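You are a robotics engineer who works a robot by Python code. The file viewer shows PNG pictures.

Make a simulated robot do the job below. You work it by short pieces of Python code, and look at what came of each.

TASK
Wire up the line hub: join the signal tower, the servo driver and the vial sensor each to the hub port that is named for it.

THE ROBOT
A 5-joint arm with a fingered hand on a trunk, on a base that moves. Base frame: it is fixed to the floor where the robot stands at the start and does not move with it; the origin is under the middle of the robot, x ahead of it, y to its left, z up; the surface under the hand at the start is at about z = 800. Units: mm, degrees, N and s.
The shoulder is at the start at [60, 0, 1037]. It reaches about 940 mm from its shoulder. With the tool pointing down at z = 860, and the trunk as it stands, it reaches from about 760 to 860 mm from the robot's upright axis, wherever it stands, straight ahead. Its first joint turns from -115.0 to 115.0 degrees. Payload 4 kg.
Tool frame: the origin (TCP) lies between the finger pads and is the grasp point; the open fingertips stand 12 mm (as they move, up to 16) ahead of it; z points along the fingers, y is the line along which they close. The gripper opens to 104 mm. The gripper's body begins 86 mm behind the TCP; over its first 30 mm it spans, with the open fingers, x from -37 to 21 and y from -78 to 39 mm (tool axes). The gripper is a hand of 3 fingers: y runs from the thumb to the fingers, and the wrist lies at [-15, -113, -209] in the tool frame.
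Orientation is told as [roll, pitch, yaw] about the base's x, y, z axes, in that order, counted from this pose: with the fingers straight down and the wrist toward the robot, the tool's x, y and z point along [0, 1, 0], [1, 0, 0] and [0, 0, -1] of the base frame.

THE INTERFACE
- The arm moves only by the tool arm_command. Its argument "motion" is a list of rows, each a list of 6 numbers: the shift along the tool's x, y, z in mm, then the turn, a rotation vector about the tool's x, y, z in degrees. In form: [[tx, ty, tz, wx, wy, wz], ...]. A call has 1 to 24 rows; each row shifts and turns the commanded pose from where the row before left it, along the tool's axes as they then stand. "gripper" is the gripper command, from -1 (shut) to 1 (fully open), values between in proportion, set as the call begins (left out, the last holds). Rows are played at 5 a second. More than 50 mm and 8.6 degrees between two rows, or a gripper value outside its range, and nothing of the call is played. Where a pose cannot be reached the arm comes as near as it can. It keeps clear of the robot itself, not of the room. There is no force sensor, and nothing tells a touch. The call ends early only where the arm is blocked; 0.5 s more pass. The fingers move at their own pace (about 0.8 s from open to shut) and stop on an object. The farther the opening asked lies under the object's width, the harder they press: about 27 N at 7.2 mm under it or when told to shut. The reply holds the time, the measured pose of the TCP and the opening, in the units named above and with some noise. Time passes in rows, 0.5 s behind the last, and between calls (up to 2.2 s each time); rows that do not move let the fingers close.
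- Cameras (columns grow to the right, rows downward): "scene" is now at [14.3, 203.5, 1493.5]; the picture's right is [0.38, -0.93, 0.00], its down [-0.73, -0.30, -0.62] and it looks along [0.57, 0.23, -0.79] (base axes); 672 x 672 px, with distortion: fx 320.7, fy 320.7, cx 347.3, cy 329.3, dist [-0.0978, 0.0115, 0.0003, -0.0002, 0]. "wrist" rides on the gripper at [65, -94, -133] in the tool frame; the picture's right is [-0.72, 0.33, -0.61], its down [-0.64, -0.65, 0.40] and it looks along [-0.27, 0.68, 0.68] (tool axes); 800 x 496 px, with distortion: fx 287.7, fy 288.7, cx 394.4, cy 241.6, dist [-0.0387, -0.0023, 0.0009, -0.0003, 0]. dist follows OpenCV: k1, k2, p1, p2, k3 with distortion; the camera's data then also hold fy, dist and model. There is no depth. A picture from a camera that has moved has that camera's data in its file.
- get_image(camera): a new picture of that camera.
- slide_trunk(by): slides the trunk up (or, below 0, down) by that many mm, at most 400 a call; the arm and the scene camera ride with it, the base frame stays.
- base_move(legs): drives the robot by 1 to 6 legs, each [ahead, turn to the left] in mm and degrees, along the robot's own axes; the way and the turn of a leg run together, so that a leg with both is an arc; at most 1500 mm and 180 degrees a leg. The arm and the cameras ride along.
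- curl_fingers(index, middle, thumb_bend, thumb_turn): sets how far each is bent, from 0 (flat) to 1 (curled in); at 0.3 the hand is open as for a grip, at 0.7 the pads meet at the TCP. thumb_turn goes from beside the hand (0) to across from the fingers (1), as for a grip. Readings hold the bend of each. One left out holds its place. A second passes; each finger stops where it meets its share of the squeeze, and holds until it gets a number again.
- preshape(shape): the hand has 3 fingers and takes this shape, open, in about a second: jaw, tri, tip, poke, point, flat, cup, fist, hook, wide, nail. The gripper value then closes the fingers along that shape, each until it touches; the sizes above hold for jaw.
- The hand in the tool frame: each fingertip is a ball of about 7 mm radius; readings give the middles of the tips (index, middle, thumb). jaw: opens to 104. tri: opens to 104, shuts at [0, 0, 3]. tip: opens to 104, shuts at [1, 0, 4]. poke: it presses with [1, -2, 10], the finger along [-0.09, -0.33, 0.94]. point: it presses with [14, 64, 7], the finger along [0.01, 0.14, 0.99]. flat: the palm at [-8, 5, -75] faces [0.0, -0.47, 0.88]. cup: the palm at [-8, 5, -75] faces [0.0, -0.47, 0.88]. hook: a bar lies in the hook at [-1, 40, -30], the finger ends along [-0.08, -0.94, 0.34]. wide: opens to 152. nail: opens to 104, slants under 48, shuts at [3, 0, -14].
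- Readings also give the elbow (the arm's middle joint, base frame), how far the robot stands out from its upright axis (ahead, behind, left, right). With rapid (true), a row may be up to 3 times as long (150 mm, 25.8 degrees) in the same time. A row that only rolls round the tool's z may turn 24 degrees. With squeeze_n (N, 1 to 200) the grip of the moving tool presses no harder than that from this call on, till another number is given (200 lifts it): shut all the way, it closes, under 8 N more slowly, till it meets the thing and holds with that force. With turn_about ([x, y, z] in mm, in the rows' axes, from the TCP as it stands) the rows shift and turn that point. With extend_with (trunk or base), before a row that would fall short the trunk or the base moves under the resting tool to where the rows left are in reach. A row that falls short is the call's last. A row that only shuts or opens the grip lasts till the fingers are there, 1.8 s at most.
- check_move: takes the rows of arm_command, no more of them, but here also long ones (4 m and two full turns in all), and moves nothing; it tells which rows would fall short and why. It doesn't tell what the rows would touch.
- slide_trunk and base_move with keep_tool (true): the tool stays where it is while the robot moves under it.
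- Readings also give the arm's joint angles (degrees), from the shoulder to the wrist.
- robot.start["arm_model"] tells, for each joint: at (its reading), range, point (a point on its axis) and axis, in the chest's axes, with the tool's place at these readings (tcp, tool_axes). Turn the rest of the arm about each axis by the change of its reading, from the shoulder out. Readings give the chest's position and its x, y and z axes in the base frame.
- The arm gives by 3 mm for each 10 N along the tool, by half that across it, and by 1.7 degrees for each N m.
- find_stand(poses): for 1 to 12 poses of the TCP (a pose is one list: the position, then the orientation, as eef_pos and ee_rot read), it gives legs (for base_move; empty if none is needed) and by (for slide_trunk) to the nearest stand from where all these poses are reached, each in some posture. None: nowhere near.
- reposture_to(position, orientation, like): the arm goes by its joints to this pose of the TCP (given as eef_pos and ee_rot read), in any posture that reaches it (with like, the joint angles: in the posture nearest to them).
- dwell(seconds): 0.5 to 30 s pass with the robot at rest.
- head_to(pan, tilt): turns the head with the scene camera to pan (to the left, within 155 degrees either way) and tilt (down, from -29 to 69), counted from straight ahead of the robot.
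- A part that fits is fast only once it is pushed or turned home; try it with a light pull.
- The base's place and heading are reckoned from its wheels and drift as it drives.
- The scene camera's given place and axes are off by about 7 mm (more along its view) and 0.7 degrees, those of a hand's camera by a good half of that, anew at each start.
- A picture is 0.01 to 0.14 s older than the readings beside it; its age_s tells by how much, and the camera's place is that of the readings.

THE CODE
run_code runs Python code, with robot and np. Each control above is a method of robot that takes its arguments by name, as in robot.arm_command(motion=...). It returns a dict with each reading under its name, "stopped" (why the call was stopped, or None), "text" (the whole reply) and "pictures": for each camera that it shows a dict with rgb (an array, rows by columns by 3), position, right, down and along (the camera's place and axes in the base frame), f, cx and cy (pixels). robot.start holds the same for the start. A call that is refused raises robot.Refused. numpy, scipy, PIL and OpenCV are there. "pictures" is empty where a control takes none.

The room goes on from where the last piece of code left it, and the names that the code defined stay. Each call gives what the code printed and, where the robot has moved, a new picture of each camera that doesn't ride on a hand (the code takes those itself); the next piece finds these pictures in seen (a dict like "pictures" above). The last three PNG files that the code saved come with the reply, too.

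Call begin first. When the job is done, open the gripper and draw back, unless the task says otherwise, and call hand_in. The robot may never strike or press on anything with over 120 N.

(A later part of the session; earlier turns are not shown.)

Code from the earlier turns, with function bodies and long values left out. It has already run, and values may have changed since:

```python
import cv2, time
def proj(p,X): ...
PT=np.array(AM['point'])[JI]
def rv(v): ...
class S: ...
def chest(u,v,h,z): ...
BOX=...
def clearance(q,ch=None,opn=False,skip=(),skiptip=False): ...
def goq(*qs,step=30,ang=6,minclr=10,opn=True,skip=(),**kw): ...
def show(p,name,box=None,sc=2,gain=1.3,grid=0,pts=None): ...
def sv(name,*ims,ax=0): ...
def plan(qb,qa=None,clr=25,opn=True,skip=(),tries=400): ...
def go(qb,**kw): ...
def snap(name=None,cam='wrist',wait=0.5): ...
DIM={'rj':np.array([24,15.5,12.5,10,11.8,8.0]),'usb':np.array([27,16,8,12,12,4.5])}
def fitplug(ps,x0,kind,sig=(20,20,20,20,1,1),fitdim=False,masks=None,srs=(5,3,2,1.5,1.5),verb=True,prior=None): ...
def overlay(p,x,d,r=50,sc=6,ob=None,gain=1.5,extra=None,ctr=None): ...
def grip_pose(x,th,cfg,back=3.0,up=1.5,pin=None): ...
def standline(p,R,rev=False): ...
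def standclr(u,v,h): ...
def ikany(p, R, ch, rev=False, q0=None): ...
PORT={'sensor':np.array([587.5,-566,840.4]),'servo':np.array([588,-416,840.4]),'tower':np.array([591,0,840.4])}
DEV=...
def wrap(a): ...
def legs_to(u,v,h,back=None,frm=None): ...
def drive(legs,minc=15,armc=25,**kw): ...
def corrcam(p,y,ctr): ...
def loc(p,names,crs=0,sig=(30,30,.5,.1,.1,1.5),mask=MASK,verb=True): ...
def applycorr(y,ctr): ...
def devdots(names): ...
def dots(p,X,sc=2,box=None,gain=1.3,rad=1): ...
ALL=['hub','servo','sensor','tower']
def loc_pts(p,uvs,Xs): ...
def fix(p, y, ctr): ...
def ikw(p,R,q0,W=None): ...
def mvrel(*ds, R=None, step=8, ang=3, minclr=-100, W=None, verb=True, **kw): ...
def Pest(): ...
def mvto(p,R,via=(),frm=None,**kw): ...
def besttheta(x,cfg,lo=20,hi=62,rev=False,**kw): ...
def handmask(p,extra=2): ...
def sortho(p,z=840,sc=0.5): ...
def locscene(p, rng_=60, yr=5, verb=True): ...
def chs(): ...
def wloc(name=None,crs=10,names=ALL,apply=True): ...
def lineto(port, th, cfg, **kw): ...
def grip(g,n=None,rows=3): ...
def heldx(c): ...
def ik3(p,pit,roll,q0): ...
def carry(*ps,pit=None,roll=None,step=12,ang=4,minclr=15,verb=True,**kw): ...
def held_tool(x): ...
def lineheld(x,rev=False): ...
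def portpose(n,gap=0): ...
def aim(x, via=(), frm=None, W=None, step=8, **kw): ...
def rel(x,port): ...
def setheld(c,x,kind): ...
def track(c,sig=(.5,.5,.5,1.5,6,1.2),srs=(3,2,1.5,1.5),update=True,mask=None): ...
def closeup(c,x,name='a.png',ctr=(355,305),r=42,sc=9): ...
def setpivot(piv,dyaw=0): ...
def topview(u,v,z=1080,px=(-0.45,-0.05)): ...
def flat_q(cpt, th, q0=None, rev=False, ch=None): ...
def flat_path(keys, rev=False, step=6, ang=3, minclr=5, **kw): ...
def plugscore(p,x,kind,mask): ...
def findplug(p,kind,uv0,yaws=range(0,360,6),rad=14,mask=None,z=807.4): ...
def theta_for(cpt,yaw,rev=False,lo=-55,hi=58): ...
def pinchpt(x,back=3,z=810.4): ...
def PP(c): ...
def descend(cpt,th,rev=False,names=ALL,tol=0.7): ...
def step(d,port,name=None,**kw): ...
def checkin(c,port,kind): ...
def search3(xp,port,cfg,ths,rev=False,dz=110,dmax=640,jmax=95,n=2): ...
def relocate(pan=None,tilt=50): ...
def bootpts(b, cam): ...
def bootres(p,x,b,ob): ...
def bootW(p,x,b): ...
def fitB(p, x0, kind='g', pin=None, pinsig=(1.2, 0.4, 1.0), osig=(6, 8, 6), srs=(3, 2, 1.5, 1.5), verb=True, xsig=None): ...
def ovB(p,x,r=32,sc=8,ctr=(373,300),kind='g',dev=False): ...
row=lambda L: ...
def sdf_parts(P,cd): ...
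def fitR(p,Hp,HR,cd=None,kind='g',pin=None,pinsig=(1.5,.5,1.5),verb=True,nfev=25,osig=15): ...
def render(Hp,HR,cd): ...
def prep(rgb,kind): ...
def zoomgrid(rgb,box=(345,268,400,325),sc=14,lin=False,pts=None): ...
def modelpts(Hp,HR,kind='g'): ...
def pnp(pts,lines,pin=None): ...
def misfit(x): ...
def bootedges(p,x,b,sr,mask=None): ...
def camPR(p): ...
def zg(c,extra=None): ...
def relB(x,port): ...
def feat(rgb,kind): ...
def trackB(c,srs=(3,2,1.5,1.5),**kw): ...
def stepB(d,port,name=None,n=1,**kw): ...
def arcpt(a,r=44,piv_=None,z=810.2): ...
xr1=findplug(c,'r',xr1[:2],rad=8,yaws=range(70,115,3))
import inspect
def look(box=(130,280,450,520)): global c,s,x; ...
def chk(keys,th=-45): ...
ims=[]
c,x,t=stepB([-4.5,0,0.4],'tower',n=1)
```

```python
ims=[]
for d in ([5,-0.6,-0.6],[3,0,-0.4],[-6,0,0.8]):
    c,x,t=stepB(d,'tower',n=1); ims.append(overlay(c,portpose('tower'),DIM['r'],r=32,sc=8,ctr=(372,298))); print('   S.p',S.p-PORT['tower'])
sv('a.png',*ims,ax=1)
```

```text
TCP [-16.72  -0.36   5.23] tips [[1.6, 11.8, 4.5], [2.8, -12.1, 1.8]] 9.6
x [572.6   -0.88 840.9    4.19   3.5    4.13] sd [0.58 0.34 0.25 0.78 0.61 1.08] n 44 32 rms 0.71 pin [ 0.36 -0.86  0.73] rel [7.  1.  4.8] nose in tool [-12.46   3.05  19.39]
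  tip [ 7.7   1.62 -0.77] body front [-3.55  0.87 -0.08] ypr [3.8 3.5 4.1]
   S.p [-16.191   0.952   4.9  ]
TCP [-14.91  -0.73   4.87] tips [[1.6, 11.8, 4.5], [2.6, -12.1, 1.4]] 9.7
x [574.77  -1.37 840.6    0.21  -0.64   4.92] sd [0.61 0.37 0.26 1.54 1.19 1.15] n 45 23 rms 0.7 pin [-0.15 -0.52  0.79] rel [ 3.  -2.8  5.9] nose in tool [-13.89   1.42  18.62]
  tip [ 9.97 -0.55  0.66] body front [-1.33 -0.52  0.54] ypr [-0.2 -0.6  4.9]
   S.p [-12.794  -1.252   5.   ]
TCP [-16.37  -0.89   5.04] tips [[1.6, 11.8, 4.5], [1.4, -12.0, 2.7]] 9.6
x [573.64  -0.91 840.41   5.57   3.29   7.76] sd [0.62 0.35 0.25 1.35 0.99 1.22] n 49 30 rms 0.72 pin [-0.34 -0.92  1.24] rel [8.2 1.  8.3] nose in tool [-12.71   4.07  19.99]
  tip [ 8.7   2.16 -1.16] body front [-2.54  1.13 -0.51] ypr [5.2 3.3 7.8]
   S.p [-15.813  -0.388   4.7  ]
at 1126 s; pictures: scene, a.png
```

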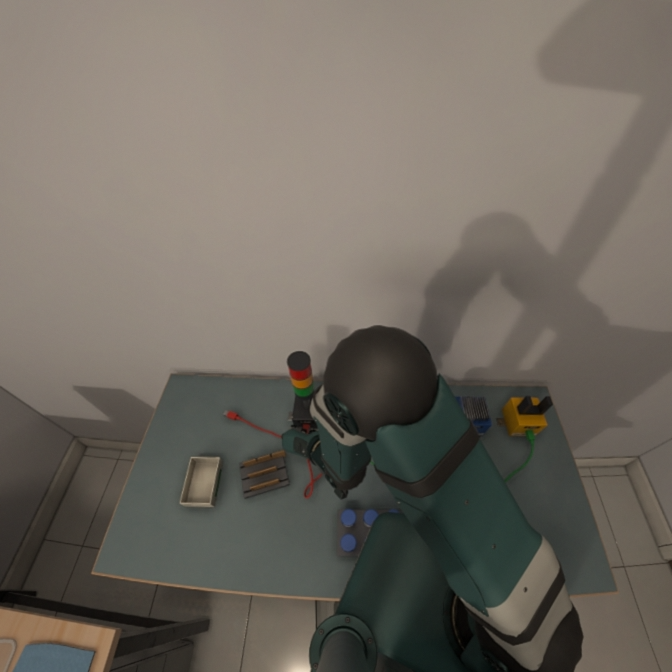

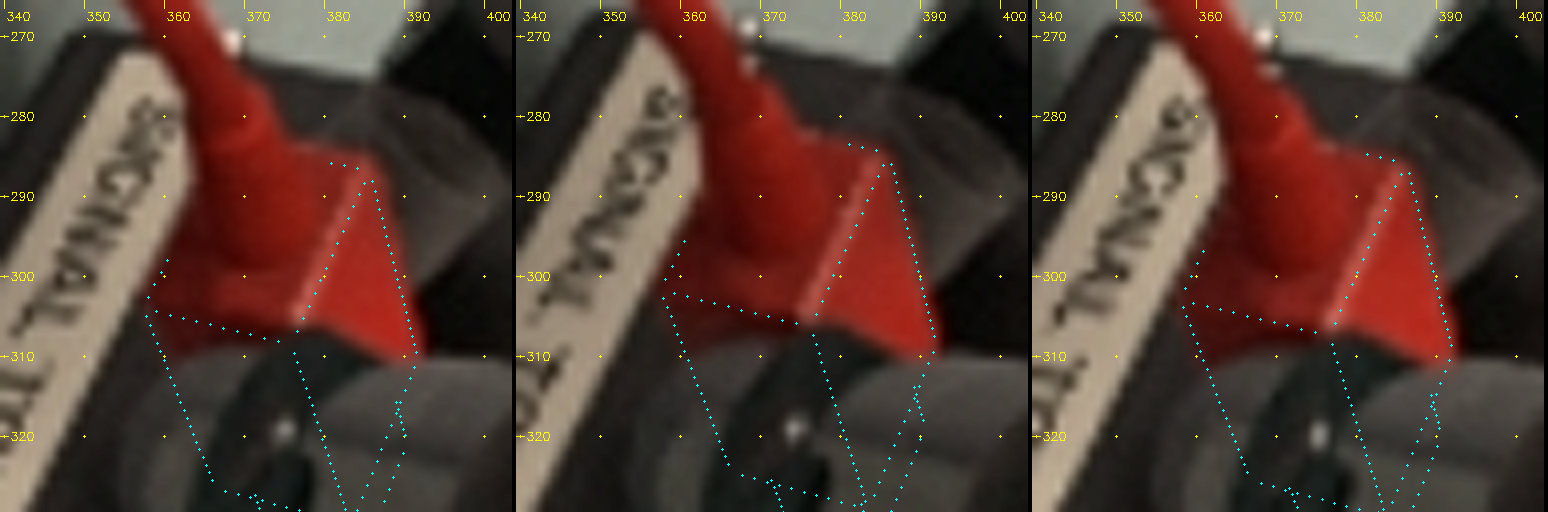

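```python
grip(-0.45,rows=4)
mvrel([-4,0,14],[-20,0,50],minclr=5)
p=snap(); c,y,ctr=loc(p,ALL,sig=(3,3,.5,.1,.1,.3)); xx=checkin(c,'tower','r')
uv=proj(c,PORT['tower']+[-10,0,0])[0]
sv('a.png',overlay(c,portpose('tower'),DIM['r'],r=40,sc=9,ctr=tuple(uv.round().astype(int))),show(c,None,(uv[0]-40,uv[1]-40,uv[0]+40,uv[1]+40),sc=9,gain=1.9),ax=1)
show(c,'b.png',sc=1.5)
```

```text
grip -0.45 None gap 30.6 [[0.5, 20.7, 4.8], [-9.4, -4.2, -48.0], [0.4, -23.2, 3.2]] None
mv [-20.   0.  50.] rot err [0.6 0.6 1. ] clr (np.float64(22.1), 'towerb', 6) p [555.486  -1.665 893.3  ] gap 30.6
loc [-0.176 -0.15   0.258  0.004  0.008  0.011] sd [0.51 0.26 0.38 0.1  0.1  0.24] n [0, 0, 0, 36] rms 0.39
nose(8mm) to port [ 7.96 -0.67  0.93] ypr [-1.  -1.7  0.3]
tower body gap 0.04
at 1130 s; pictures: scene, a.png, b.png
```

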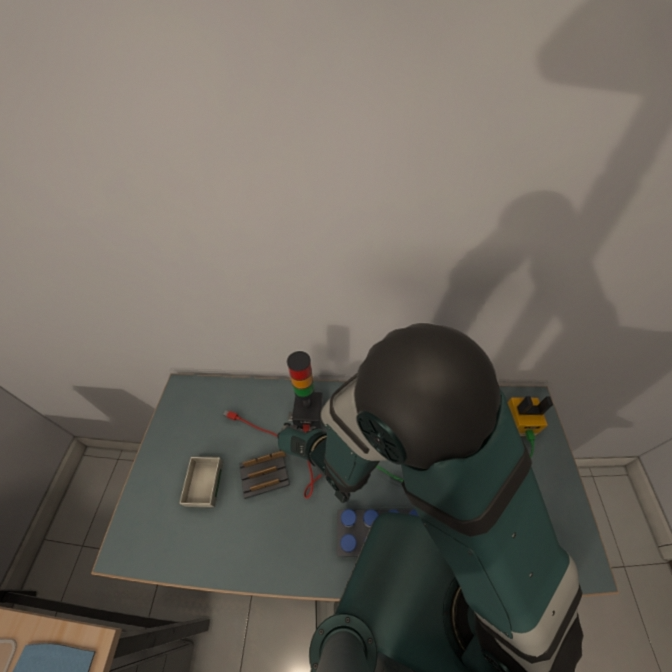

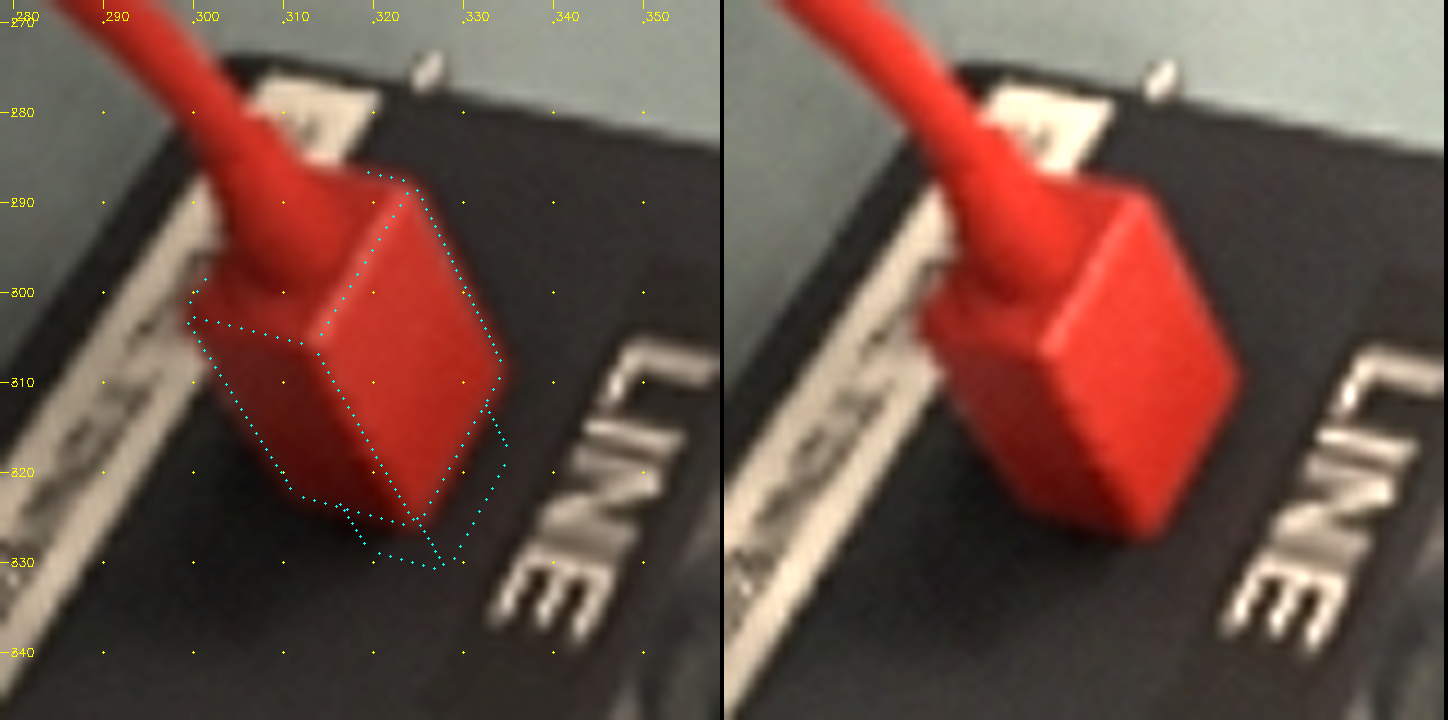

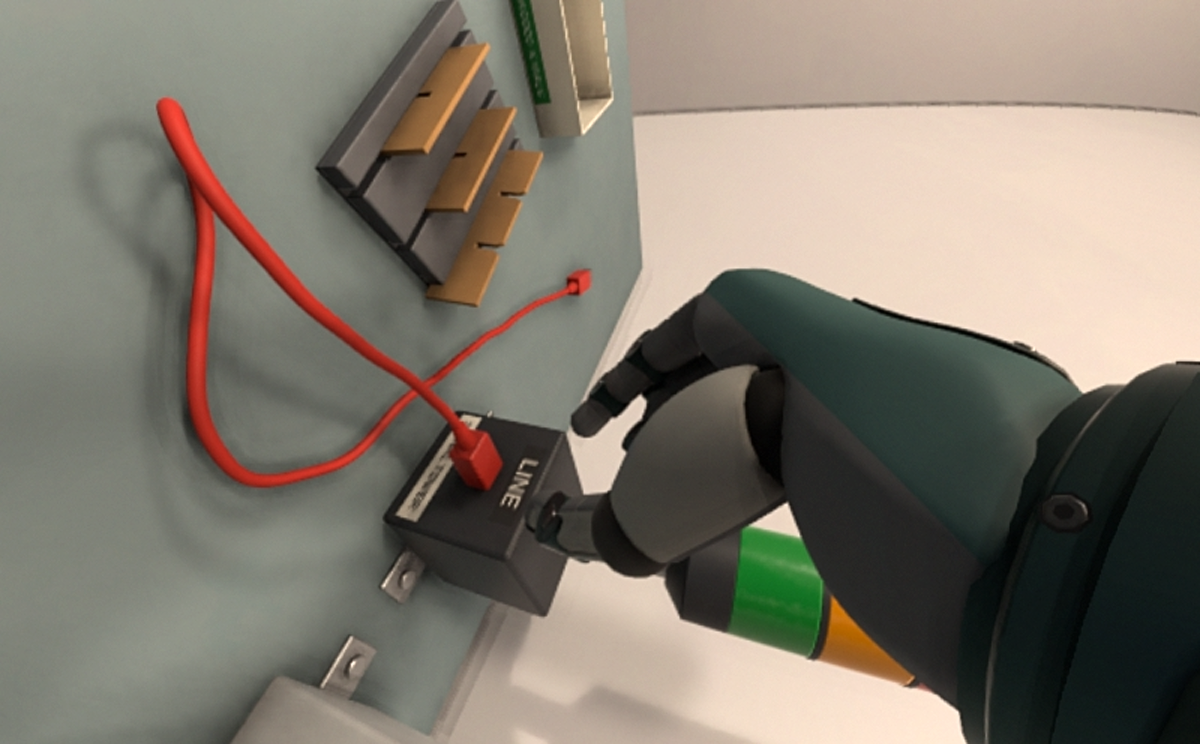

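```python
DEV['tower']['R']=DEV['tower']['R'][1:]; BOX['pr2']=([545,-10,825],[590,9,850])
carry((530,10,940),(510,40,1000),pit=135,minclr=15)
def thfor(ch,cpt,yaw,lo=-55,hi=60):
    sh=(ch[0]+ch[1]@PT[1])[:2]; best=(1e9,0)
    for th in np.arange(lo,hi+.01,.25):
        w,a=standline(*grip_pose(np.r_[cpt,yaw,0,0],th,'A',0,0),False); d=w-sh; e=abs(wrap(np.degrees(np.arctan2(a[1],a[0])-np.arctan2(d[1],d[0]))))
        if e<best[0]: best=(e,th)
    return best[1],round(best[0],1)
pp=pinchpt(portpose('hTOWER'),back=2.5,z=842)
for st in [(178,37,15),(194,42,15),(156,50,30),(170,58,30),(185,60,15),(190,55,5),(180,70,20),(160,70,30)]:
    ch=chest(*st,S.cp[2]); t1=thfor(ch,pp,.36,20,60); t2=thfor(ch,np.array([622,209,809.7]),70,0,60)
    q=ikany(*grip_pose(portpose('hTOWER'),t1[0],'A',2.5,1.8),ch)[0]; q2=ikany(*grip_pose(np.r_[623,211,807.4,70,0,0],t2[0],'A',2.5,2.3),ch)[0]
    print(st,'clr',round(standclr(*st)),'port th',t1,q.round(0),clearance(q,ch,skiptip=True),clearance(q,ch,skiptip=True,skip=('hub',)),'| pick',t2,q2.round(0),clearance(q2,ch,skiptip=True,skip=('table',)))
```

```text
carry p [509.999  38.614 999.   ] q [-77.5  10.9 137.7 -13.6 -56.8] clr (np.float64(56.8), 'tower', 6) gap 30.6
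(178, 37, 15) clr 54 port th (np.float64(48.0), np.float64(0.1)) [ 60.  52. 142. -72.  62.] (np.float64(2.8), 'pw1', 6) (np.float64(2.8), 'pw1', 6) | pick (np.float64(34.5), np.float64(0.1)) [ -2.  51. 142. -62.  49.] (np.float64(35.2), 'pcb', 9)
(194, 42, 15) clr 40 port th (np.float64(44.0), np.float64(0.1)) [ 62.  49. 143. -68.  58.] (np.float64(4.9), 'pw1', 6) (np.float64(4.9), 'pw1', 6) | pick (np.float64(34.25), np.float64(0.1)) [ -2.  51. 144. -64.  49.] (np.float64(35.5), 'pcb', 9)
(156, 50, 30) clr 38 port th (np.float64(48.25), np.float64(0.0)) [ 75.  51. 136. -65.  62.] (np.float64(2.7), 'pw1', 6) (np.float64(2.7), 'pw1', 6) | pick (np.float64(28.75), np.float64(0.0)) [ 18.  48. 138. -52.  42.] (np.float64(43.0), 'pcb', 3)
(170, 58, 30) clr 26 port th (np.float64(44.25), np.float64(0.1)) [ 77.  49. 137. -61.  58.] (np.float64(4.8), 'pw1', 6) (np.float64(4.8), 'pw1', 6) | pick (np.float64(28.0), np.float64(0.0)) [ 18.  48. 141. -54.  41.] (np.float64(44.0), 'pcb', 3)
(185, 60, 15) clr 32 port th (np.float64(42.75), np.float64(0.0)) [ 63.  48. 140. -63.  57.] (np.float64(5.5), 'pw1', 6) (np.float64(5.5), 'pw1', 6) | pick (np.float64(30.75), np.float64(0.0)) [  1.  49. 144. -60.  45.] (np.float64(40.4), 'pcb', 9)
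(190, 55, 5) clr 35 port th (np.float64(44.0), np.float64(0.0)) [ 52.  49. 143. -67.  58.] (np.float64(4.9), 'pw1', 6) (np.float64(4.9), 'pw1', 6) | pick (np.float64(33.75), np.float64(0.0)) [-11.  51. 144. -64.  48.] (np.float64(36.2), 'pcb', 9)
(180, 70, 20) clr 22 port th (np.float64(41.5), np.float64(0.1)) [ 68.  47. 138. -59.  56.] (np.float64(6.1), 'pw1', 6) (np.float64(6.1), 'pw1', 6) | pick (np.float64(28.0), np.float64(0.1)) [  8.  48. 143. -56.  41.] (np.float64(43.9), 'pcb', 3)
(160, 70, 30) clr 19 port th (np.float64(44.25), np.float64(0.1)) [ 77.  49. 134. -58.  58.] (np.float64(4.8), 'pw1', 6) (np.float64(4.8), 'pw1', 6) | pick (np.float64(26.0), np.float64(0.0)) [ 20.  47. 139. -50.  39.] (np.float64(46.5), 'pcb', 3)
at 1133 s; pictures: scene
```

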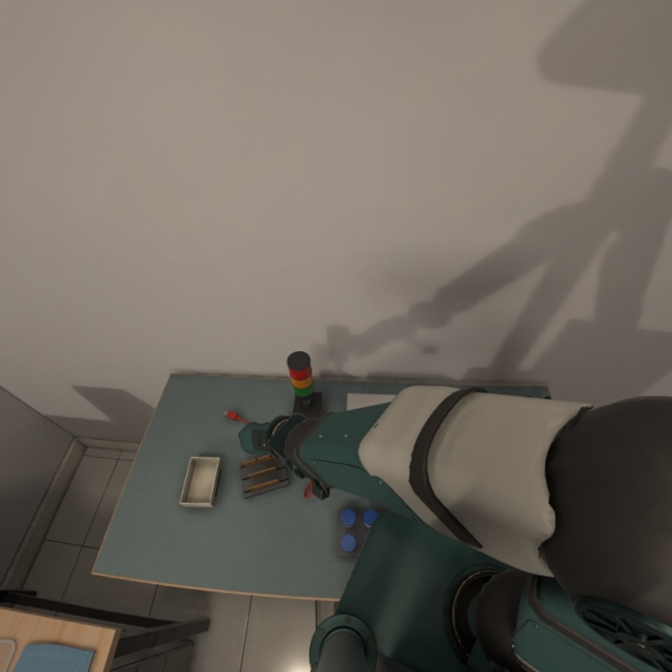

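```python
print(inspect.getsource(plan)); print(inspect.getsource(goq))
carry((480,40,1080),(450,20,1180),pit=135,minclr=15)
drive([[-215,0]],minc=15,armc=25)
go(np.array([100,8,120,0,0.]))
print(S.q,S.r['stands_out'] if 'stands_out' in S.r else S.r.keys())
```

```text
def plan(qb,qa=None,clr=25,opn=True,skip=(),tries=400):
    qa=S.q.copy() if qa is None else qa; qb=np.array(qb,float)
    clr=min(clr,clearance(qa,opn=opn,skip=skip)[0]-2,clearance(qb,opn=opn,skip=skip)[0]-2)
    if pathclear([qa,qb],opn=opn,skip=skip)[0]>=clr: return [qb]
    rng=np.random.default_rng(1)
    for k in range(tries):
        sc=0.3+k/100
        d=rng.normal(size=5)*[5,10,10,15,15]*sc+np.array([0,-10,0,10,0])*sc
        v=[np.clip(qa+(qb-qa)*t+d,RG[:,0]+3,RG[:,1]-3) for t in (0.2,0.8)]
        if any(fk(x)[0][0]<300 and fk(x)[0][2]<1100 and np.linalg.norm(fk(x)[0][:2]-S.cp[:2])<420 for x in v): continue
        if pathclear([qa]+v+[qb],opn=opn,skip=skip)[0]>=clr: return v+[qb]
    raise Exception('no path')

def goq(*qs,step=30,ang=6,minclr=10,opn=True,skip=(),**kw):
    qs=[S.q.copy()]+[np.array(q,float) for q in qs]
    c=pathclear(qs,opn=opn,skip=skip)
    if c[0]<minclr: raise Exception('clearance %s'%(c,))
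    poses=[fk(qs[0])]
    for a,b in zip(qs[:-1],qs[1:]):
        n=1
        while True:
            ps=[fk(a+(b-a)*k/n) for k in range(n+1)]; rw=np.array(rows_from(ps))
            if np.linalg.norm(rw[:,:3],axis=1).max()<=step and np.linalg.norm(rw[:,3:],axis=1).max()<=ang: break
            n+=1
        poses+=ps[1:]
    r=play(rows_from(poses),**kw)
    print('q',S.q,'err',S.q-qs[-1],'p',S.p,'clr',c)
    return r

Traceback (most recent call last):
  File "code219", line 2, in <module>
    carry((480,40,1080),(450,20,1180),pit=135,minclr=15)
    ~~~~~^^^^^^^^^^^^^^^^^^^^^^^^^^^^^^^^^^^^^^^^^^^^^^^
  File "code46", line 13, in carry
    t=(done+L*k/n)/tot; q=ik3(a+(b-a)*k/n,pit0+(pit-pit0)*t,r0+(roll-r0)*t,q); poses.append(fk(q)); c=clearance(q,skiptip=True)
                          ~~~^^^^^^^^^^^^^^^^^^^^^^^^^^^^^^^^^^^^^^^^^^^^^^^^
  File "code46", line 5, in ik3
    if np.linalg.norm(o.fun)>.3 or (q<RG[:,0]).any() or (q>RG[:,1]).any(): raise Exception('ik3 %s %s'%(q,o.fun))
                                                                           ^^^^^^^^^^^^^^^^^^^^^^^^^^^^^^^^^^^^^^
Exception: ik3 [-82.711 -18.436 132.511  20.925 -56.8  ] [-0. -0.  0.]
at 1133 s; pictures: none, as the robot has not moved
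```

```python
drive([[-215,0]],minc=15,armc=25)
go(np.array([-40,8,120,0,0.]))
go(np.array([100,8,120,0,0.]))
print(S.q,S.r['text'])
```

```text
legs [[-215.0, 0.0]] base clr 53 arm clr (np.float64(99.8), 'tower', 0)
stopped None base [ -26.553 -213.719  -23.313] want [ -31.218 -212.198  -23.536]
q [-40.1   8.1 120.2  -0.5   0.3] err [-0.1  0.1  0.2 -0.5  0.3] p [ 550.005  -63.458 1114.7  ] clr (np.float64(43.8), 'tower', 16)
q [ 99.9   7.1 120.3   0.    0. ] err [-0.1 -0.9  0.3  0.   0. ] p [-260.121 -705.852 1121.   ] clr (np.float64(60.0), 'tower', 15)
[ 99.9   7.1 120.3   0.    0. ] t: 1148.1
eef_pos: [413.6, -603.6, 1121.0]
ee_rot: [0.0, -15.7, -70.0]
finger_gap: 30.6
shape: tip
bend: [0.58, 0.93, 0.58, 1.0]
fingertips: [[0.5, 20.7, 4.8], [-9.4, -4.2, -48.0], [0.4, -23.2, 3.2]]
joint angles: [99.9, 7.1, 0.0, 120.3, 0.0, 0.0, 0.0]
elbow: [236.4, -168.2, 1480.0]
joints allow a turn about the tool's z of: [0.0, 0.0]
trunk travel left (down, up): [-660.0, 330.0]
robot x, y, heading: [159.2, -118.9, 29.7]
stands out: [286.0, 286.0, 326.0, 583.0]
chest position: [160.2, -121.5, 1145.8]
chest axes: [[0.8671, 0.4982, 0.0], [-0.4982, 0.8671, 0.0001], [0.0001, 0.0, 1.0]]
head pan, tilt: [25.6, 49.9]
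at 1148 s; pictures: scene
```

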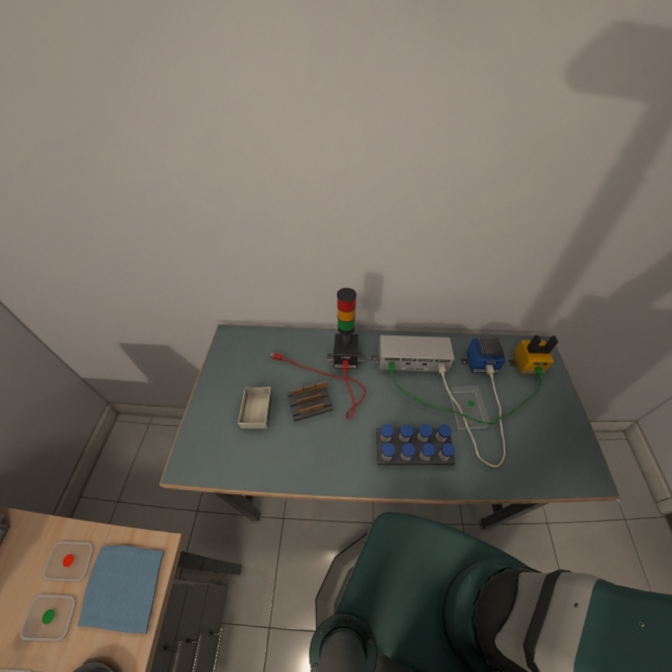

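```python
ps=relocate(); print(S.base)
A=np.array([176,52.]); h=22; pre=A-225*np.array([np.cos(np.radians(h)),np.sin(np.radians(h))]); print(pre)
drive(legs_to(*pre,h,back=False),minc=15,armc=25)
ps=relocate(); print(S.base)
```

```text
scene loc [-0.848 -1.108  0.496] 3509.4642725626627 [3003, 2919, 2330]
base now [ -25.885 -207.641  -24.03 ]
[ -25.885 -207.641  -24.03 ]
[-32.616 -32.286]
legs [[0.0, 116.2], [175.5, 0.0], [0.0, -70.2]] base clr 110 arm clr (np.float64(96.8), 'tower', 4)
stopped None base [-39.162 -33.925  20.628] want [-32.616 -32.286  22.   ]
scene loc [5.087 3.155 0.899] 2738.6998936971027 [2530, 2347, 2321]
base now [-32.771 -27.463  20.345]
[-32.771 -27.463  20.345]
at 1161 s; pictures: scene
```

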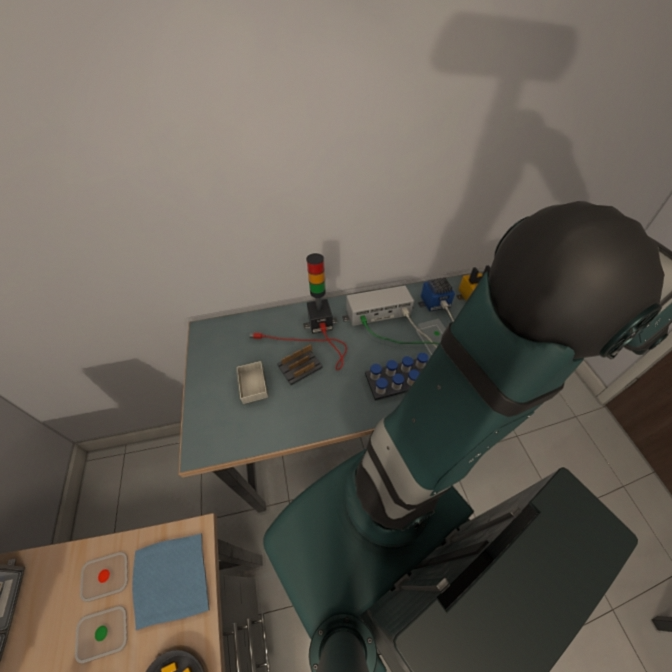

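```python
q=ik3(np.array([470,-200,940.]),125,58,np.array([40,30,120,-30,58.])); print(q,clearance(q))
go(q)
c=wloc(crs=10); c=wloc(crs=2)
show(c,'b.png',sc=1.5,pts=proj(c,devdots(ALL)[::6]))
for th in (42,43,44,45): print(th,lineto('hTOWER',th,'A'))
```

```text
[ 48.234  29.78  140.831 -45.611  58.   ] (np.float64(91.1), 'vials', 1)
q [ 48.2  29.7 140.6 -45.3  58.2] err [-0.034 -0.08  -0.231  0.311  0.2  ] p [ 470.819 -200.177  940.4  ] clr (np.float64(80.7), 'vials', 17)
loc [-5.786  3.38  -0.421  0.013 -0.009  0.318] sd [0.23 0.26 0.23 0.07 0.09 0.06] n [245, 17, 0, 20] rms 0.41
base now [-39.506 -26.88   20.662]
loc [ 0.018  0.023 -0.454 -0.015 -0.009 -0.021] sd [0.23 0.26 0.23 0.07 0.09 0.06] n [247, 18, 0, 20] rms 0.41
base now [-39.427 -26.673  20.641]
42 (np.float64(241.90705813288992), np.float64(265.33976746568453), array([186.951,  58.603]), np.float64(32.602717682665684))
43 (np.float64(237.1508720855506), np.float64(265.37751634959307), array([182.5  ,  56.927]), np.float64(35.65018086719567))
44 (np.float64(232.51996914696298), np.float64(265.4234681688027), array([178.166,  55.294]), np.float64(36.38118459521405))
45 (np.float64(228.01295728339758), np.float64(265.4764523913016), array([173.949,  53.705]), np.float64(37.14965534315894))
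at 1167 s; pictures: scene, b.png
```

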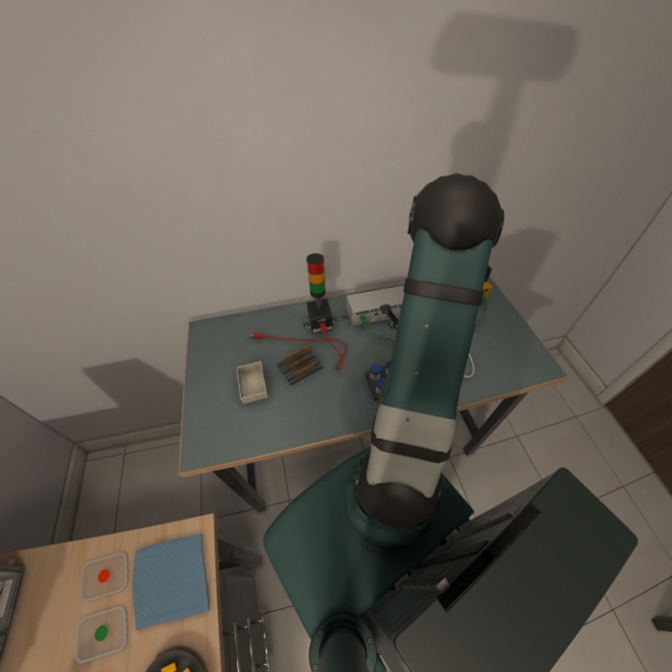

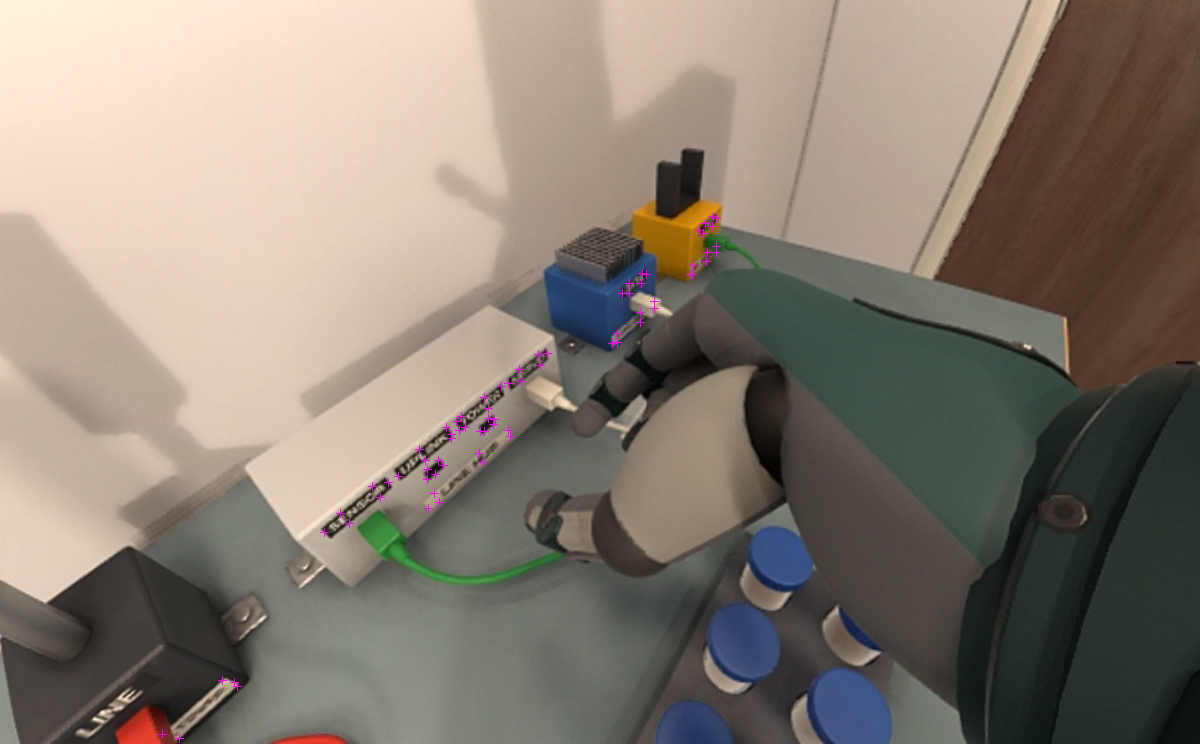

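```python
drive([[100,0]],minc=15,armc=25)
c=wloc(crs=4); L=lineto('hTOWER',44,'A'); print(L)
q=ik3(np.array([500,140,980.]),135,50,S.q); print(q,clearance(q))
goq(ik3(np.array([510,-100,1000.]),135,55,S.q),ik3(np.array([490,20,1020.]),145,52,S.q),q,minclr=30)
drive([[L[0],0]],minc=15,armc=25)
c=snap(); show(c,'b.png',sc=1.5); print(lineto('hTOWER',44,'A'))
```

```text
legs [[100.0, 0.0]] base clr 76 arm clr (np.float64(64.8), 'hub', 0)
stopped None base [53.313  9.24  20.678] want [54.153  8.579 20.641]
loc [ 1.814  0.348 -0.04  -0.001 -0.013 -0.084] sd [0.42 0.32 0.5  0.1  0.1  0.53] n [28, 0, 0, 0] rms 0.33
base now [54.738 10.357 20.592]
(np.float64(130.81314408991895), np.float64(266.82367004204673), array([177.193,  56.366]), np.float64(35.141764665032724))
Traceback (most recent call last):
  File "code223", line 3, in <module>
    q=ik3(np.array([500,140,980.]),135,50,S.q); print(q,clearance(q))
  File "code46", line 5, in ik3
    if np.linalg.norm(o.fun)>.3 or (q<RG[:,0]).any() or (q>RG[:,1]).any(): raise Exception('ik3 %s %s'%(q,o.fun))
                                                                           ^^^^^^^^^^^^^^^^^^^^^^^^^^^^^^^^^^^^^^
Exception: ik3 [ 10.219   8.777 151.461 -25.238  50.   ] [0. 0. 0.]
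at 1169 s; pictures: scene
```

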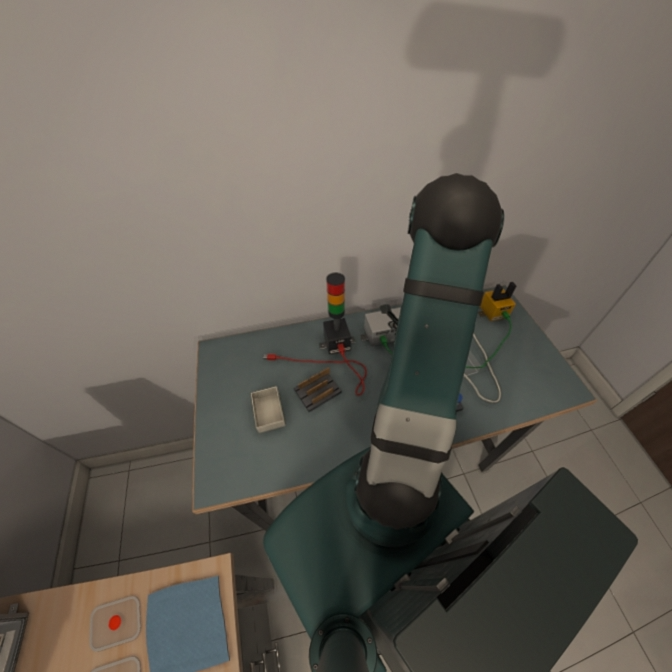

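```python
th,e=theta_for(np.array([622,209,809.7]),70,False,0,58); print(th,e)
q,yw=flat_q(np.array([615,205,890.]),th); print(q,yw,clearance(q))
v1=ik3(np.array([510,-120,1000.]),140,55,S.q); v2=ik3(np.array([500,20,1020.]),150,52,S.q); v3=ik3(np.array([540,170,980.]),138,50,S.q); print(v1,v2,v3)
goq(v1,v2,v3,q,minclr=25)
grip(-0.42)
c=snap(); show(c,'b.png',sc=1.5)
xr1=findplug(c,'r',(623,211),yaws=range(46,96,4))
sv('a.png',overlay(c,xr1,DIM['r'],r=40,sc=9))
```

```text
32.25 0.13547407165384584
[  5.598  37.199 127.129 -31.844  46.354] 69.69300443702144 (np.float64(81.1), 'table', 0)
[ 46.424   6.705 144.561 -11.266  55.   ] [ 27.746  -1.049 143.167   7.882  52.   ] [  7.367  13.427 141.315 -16.742  50.   ]
Traceback (most recent call last):
  File "code224", line 4, in <module>
    goq(v1,v2,v3,q,minclr=25)
    ~~~^^^^^^^^^^^^^^^^^^^^^^
  File "code8", line 24, in goq
    if c[0]<minclr: raise Exception('clearance %s'%(c,))
                    ^^^^^^^^^^^^^^^^^^^^^^^^^^^^^^^^^^^^
Exception: clearance (np.float64(16.4), 'tower', 18)
at 1169 s; pictures: none, as the robot has not moved
```

```python
v0=ik3(np.array([520,-170,985.]),140,56,S.q); v1=ik3(np.array([465,-100,1000.]),155,55,S.q); v2=ik3(np.array([465,20,1010.]),160,52,S.q); v3=ik3(np.array([500,160,980.]),150,50,S.q); print(v0,v1,v2,v3)
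goq(v0,v1,v2,v3,q,minclr=30)
grip(-0.42)
c=snap(); show(c,'b.png',sc=1.5)
xr1=findplug(c,'r',(623,211),yaws=range(46,96,4))
sv('a.png',overlay(c,xr1,DIM['r'],r=40,sc=9))
```

```text
[ 51.554  13.013 139.68  -12.693  56.   ] [ 46.67    1.696 142.844  10.46   55.   ] [ 28.455  -1.528 142.382  19.146  52.   ] [  7.45    8.588 140.838   0.573  50.   ]
q [  5.6  37.2 127.  -31.8  46.3] err [ 0.002  0.001 -0.129  0.044 -0.054] p [616.47  203.547 894.1  ] clr (np.float64(50.1), 'tower', 18)
grip -0.42 None gap 31.5 [[0.3, 22.2, 3.9], [-9.4, -3.7, -46.9], [0.4, -23.2, 3.2]] None
plug [619.232 208.31  807.431  72.971  -0.051  -0.058] sd [0.11  0.075 0.199 0.344 0.296 0.297]  n [76] rms 0.5
at 1176 s; pictures: scene, b.png, a.png
```

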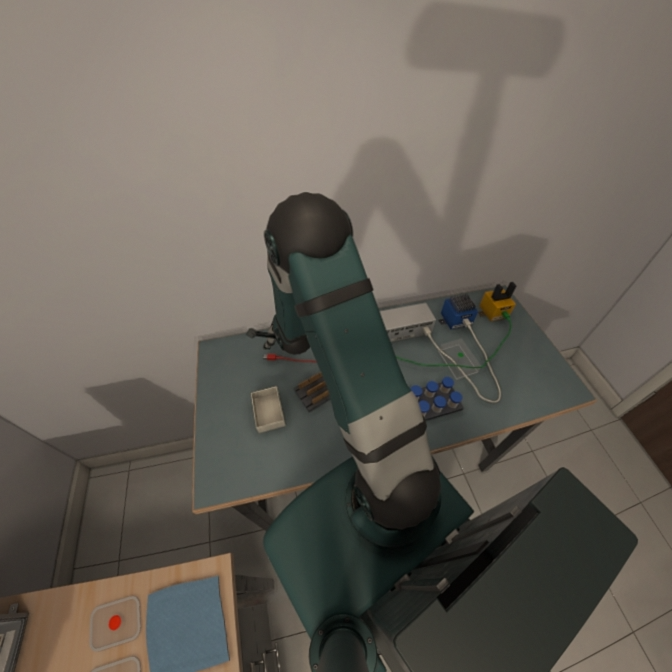

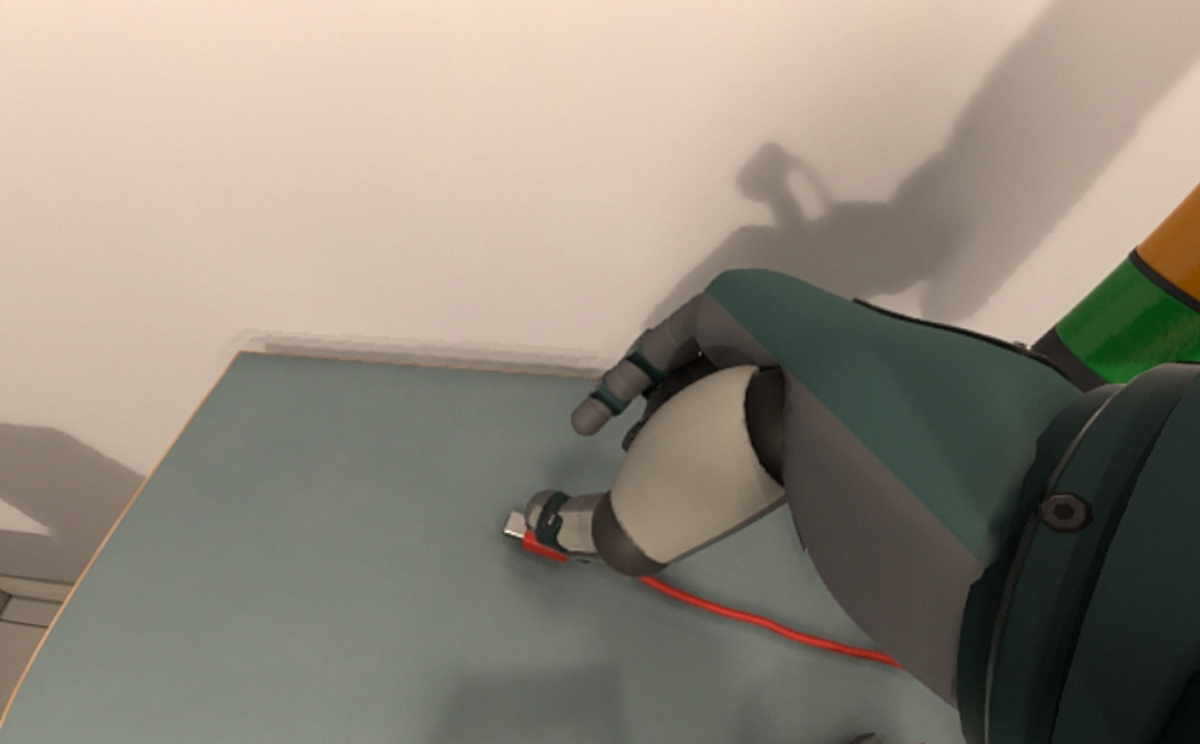

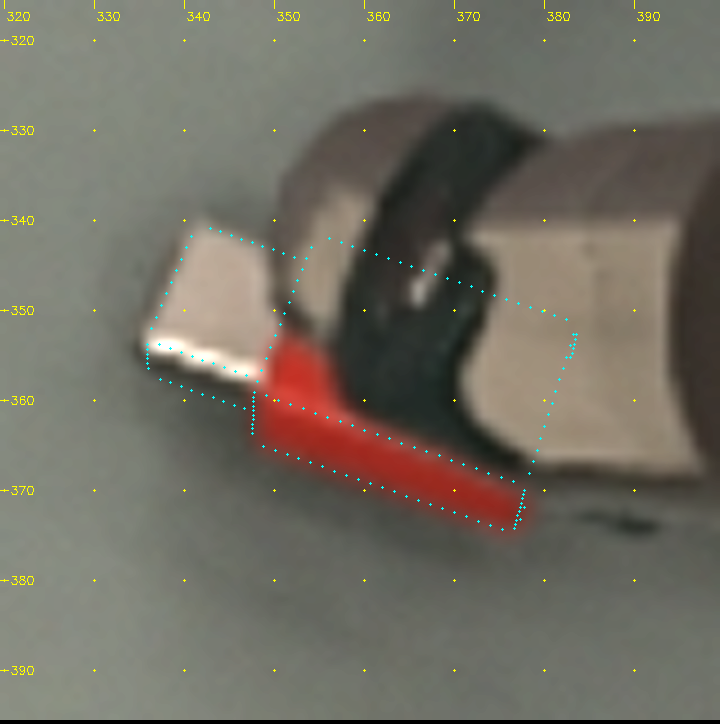

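```python
cpt=pinchpt(xr1,back=2.5,z=809.7); th,e=theta_for(cpt,xr1[3],False,0,58); print(cpt,th,e)
c=descend(cpt,th,False,names=None)
x,_,_=fitplug([c],xr1,'r',sig=(3,3,.15,8,.3,.3),masks=[handmask(c)],srs=(4,3,2,1.5,1.5))
print('pinch err',pinchpt(x,back=2.5,z=809.7)-PP(c))
closeup(c,x,'a.png',ctr=(365,310),r=44,sc=9)
```

```text
[618.5  205.92 809.7 ] 28.25 0.03609773029646135
flat: pinch [619.132 205.544 825.868] yaw 73.0 clr (np.float64(43.2), 'table', 6) gap 31.5
at hover [ -0.488   0.663 -16.603]
near [ 0.581 -0.117 -1.733]
down [-1.107 -0.197  1.153]
plug [618.768 207.88  807.551  73.23   -0.159  -0.123] sd [0.101 0.044 0.141 0.29  0.28  0.285]  n [130] rms 0.56
pinch err [-1.56  -0.63   1.153]
at 1181 s; pictures: scene, a.png
```

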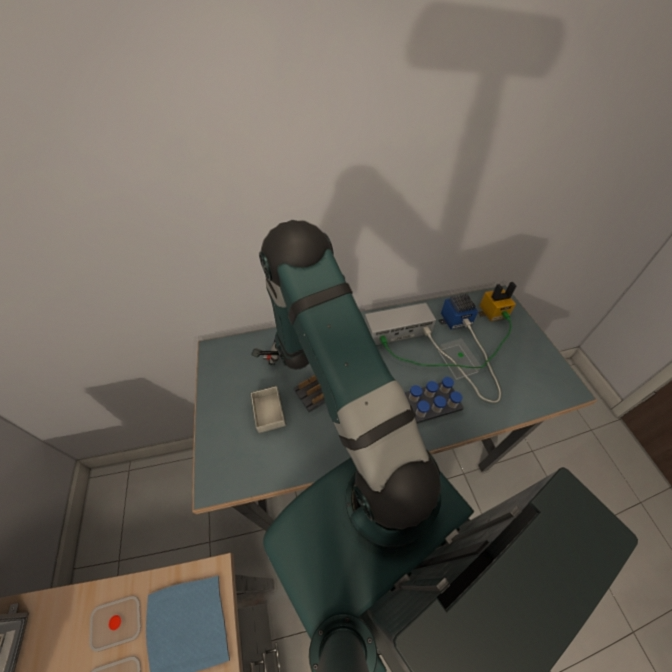

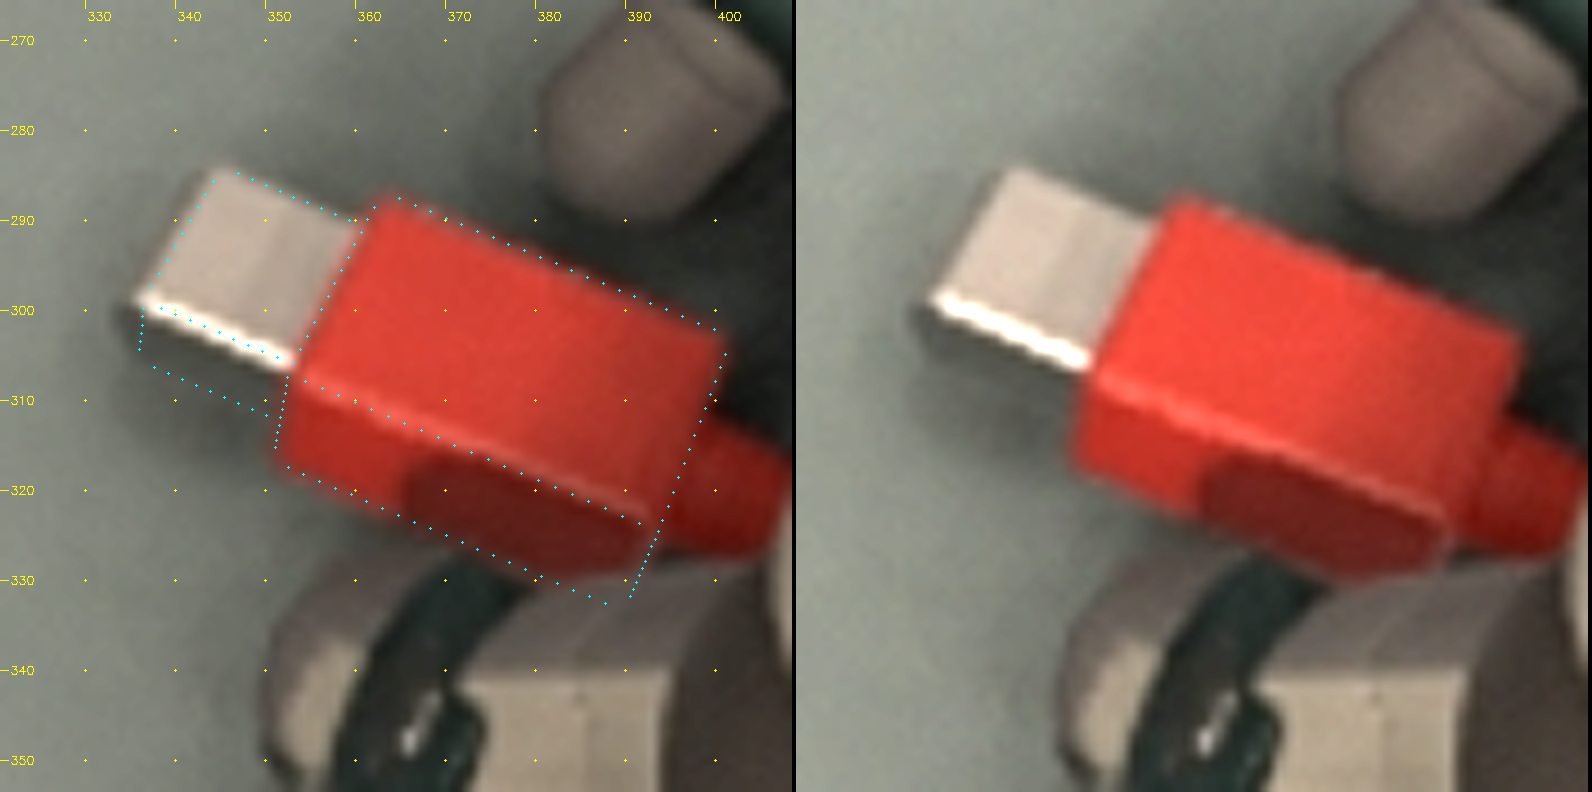

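```python
cpt=pinchpt(x,back=2.5,z=809.6)
mvrel((cpt-PP(c))*[1,1,.7],step=1,verb=False)
grip(-1,6,rows=8)
flat_path([(cpt,46)],step=3,ang=2,minclr=-5)
c=snap(); a=show(c,None,(321,266,409,354),sc=6,gain=1.5)
grip(-0.42,rows=5)
c=snap(); x=findplug(c,'r',x[:2],yaws=range(52,80,2),rad=6)
cpt=pinchpt(x,back=2.5,z=809.7); print(cpt,theta_for(cpt,x[3],False,0,58),cpt-PP(c))
sv('a.png',a,overlay(c,x,DIM['r'],r=44,sc=6,ctr=(365,310)),ax=1)
```

```text
grip -1 6 gap 11.6 [[1.1, 11.3, 3.1], [-7.9, -2.9, -59.2], [0.5, -15.8, 3.3]] None
flat: pinch [616.999 206.094 809.9  ] yaw 61.0 clr (np.float64(13.9), 'pcb', 9) gap 11.5
grip -0.42 None gap 31.3 [[0.3, 22.3, 4.3], [-9.2, -4.0, -48.1], [0.0, -23.8, 3.3]] None
plug [616.948 209.225 807.439  65.533  -0.138  -0.178] sd [0.165 0.062 0.19  0.342 0.287 0.283]  n [112] rms 0.64
[615.912 206.95  809.7  ] (np.float64(38.25), np.float64(0.10504532257789378)) [-1.592  0.813 -0.287]
at 1191 s; pictures: scene, a.png
```

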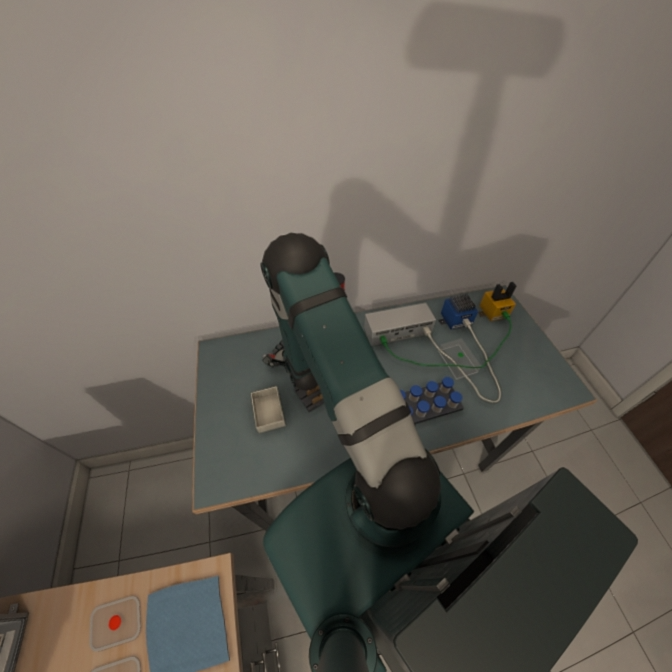

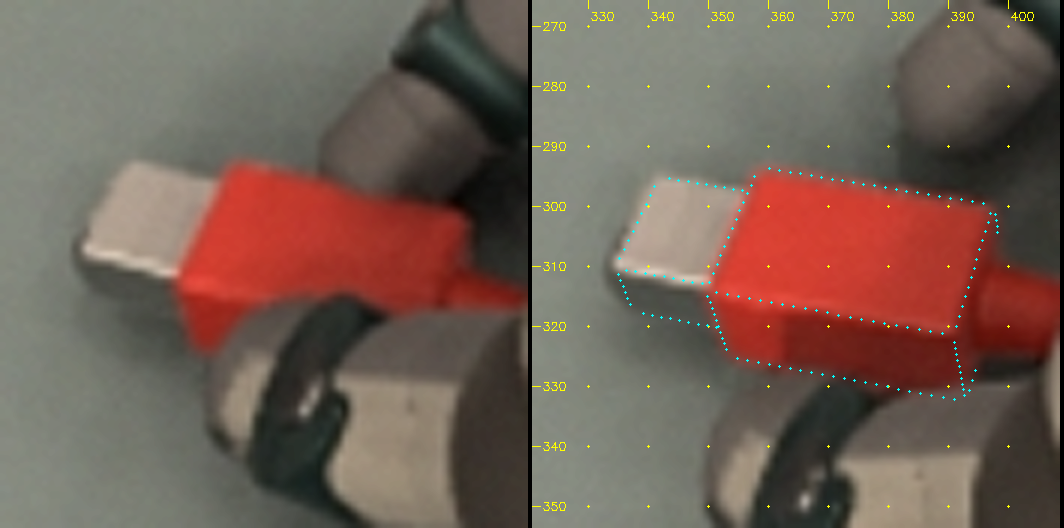

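```python
flat_path([(cpt,35)],step=3,ang=3,minclr=-5)
c=snap(); mvrel(cpt-PP(c),step=1,verb=False)
grip(-1,6,rows=8)
flat_path([(cpt,46)],step=3,ang=2,minclr=-5)
c=snap(); a=show(c,None,(321,266,409,354),sc=6,gain=1.5)
grip(-0.42,rows=5)
c=snap(); x=findplug(c,'r',x[:2],yaws=range(52,80,2),rad=6)
cpt=pinchpt(x,back=2.5,z=809.7); print(cpt,theta_for(cpt,x[3],False,0,58),cpt-PP(c))
sv('a.png',a,overlay(c,x,DIM['r'],r=44,sc=6,ctr=(365,310)),ax=1)
```

```text
flat: pinch [616.374 206.801 809.025] yaw 67.8 clr (np.float64(16.9), 'pcb', 9) gap 31.3
grip -1 6 gap 7.0 [[0.9, 10.1, 5.2], [-8.3, -3.0, -57.3], [0.2, -16.3, 2.6]] None
flat: pinch [615.559 206.364 810.076] yaw 61.2 clr (np.float64(13.2), 'pcb', 9) gap 7.2
grip -0.42 None gap 29.5 [[0.4, 22.1, 3.7], [-9.3, -3.3, -47.5], [0.5, -24.6, 2.9]] None
plug [614.452 209.989 807.479  65.903  -0.185  -0.123] sd [0.164 0.057 0.188 0.338 0.282 0.283]  n [109] rms 0.6
[613.432 207.707 809.7  ] (np.float64(38.0), np.float64(0.01345609699058059)) [-1.906  1.397 -0.275]
at 1201 s; pictures: scene, a.png
```

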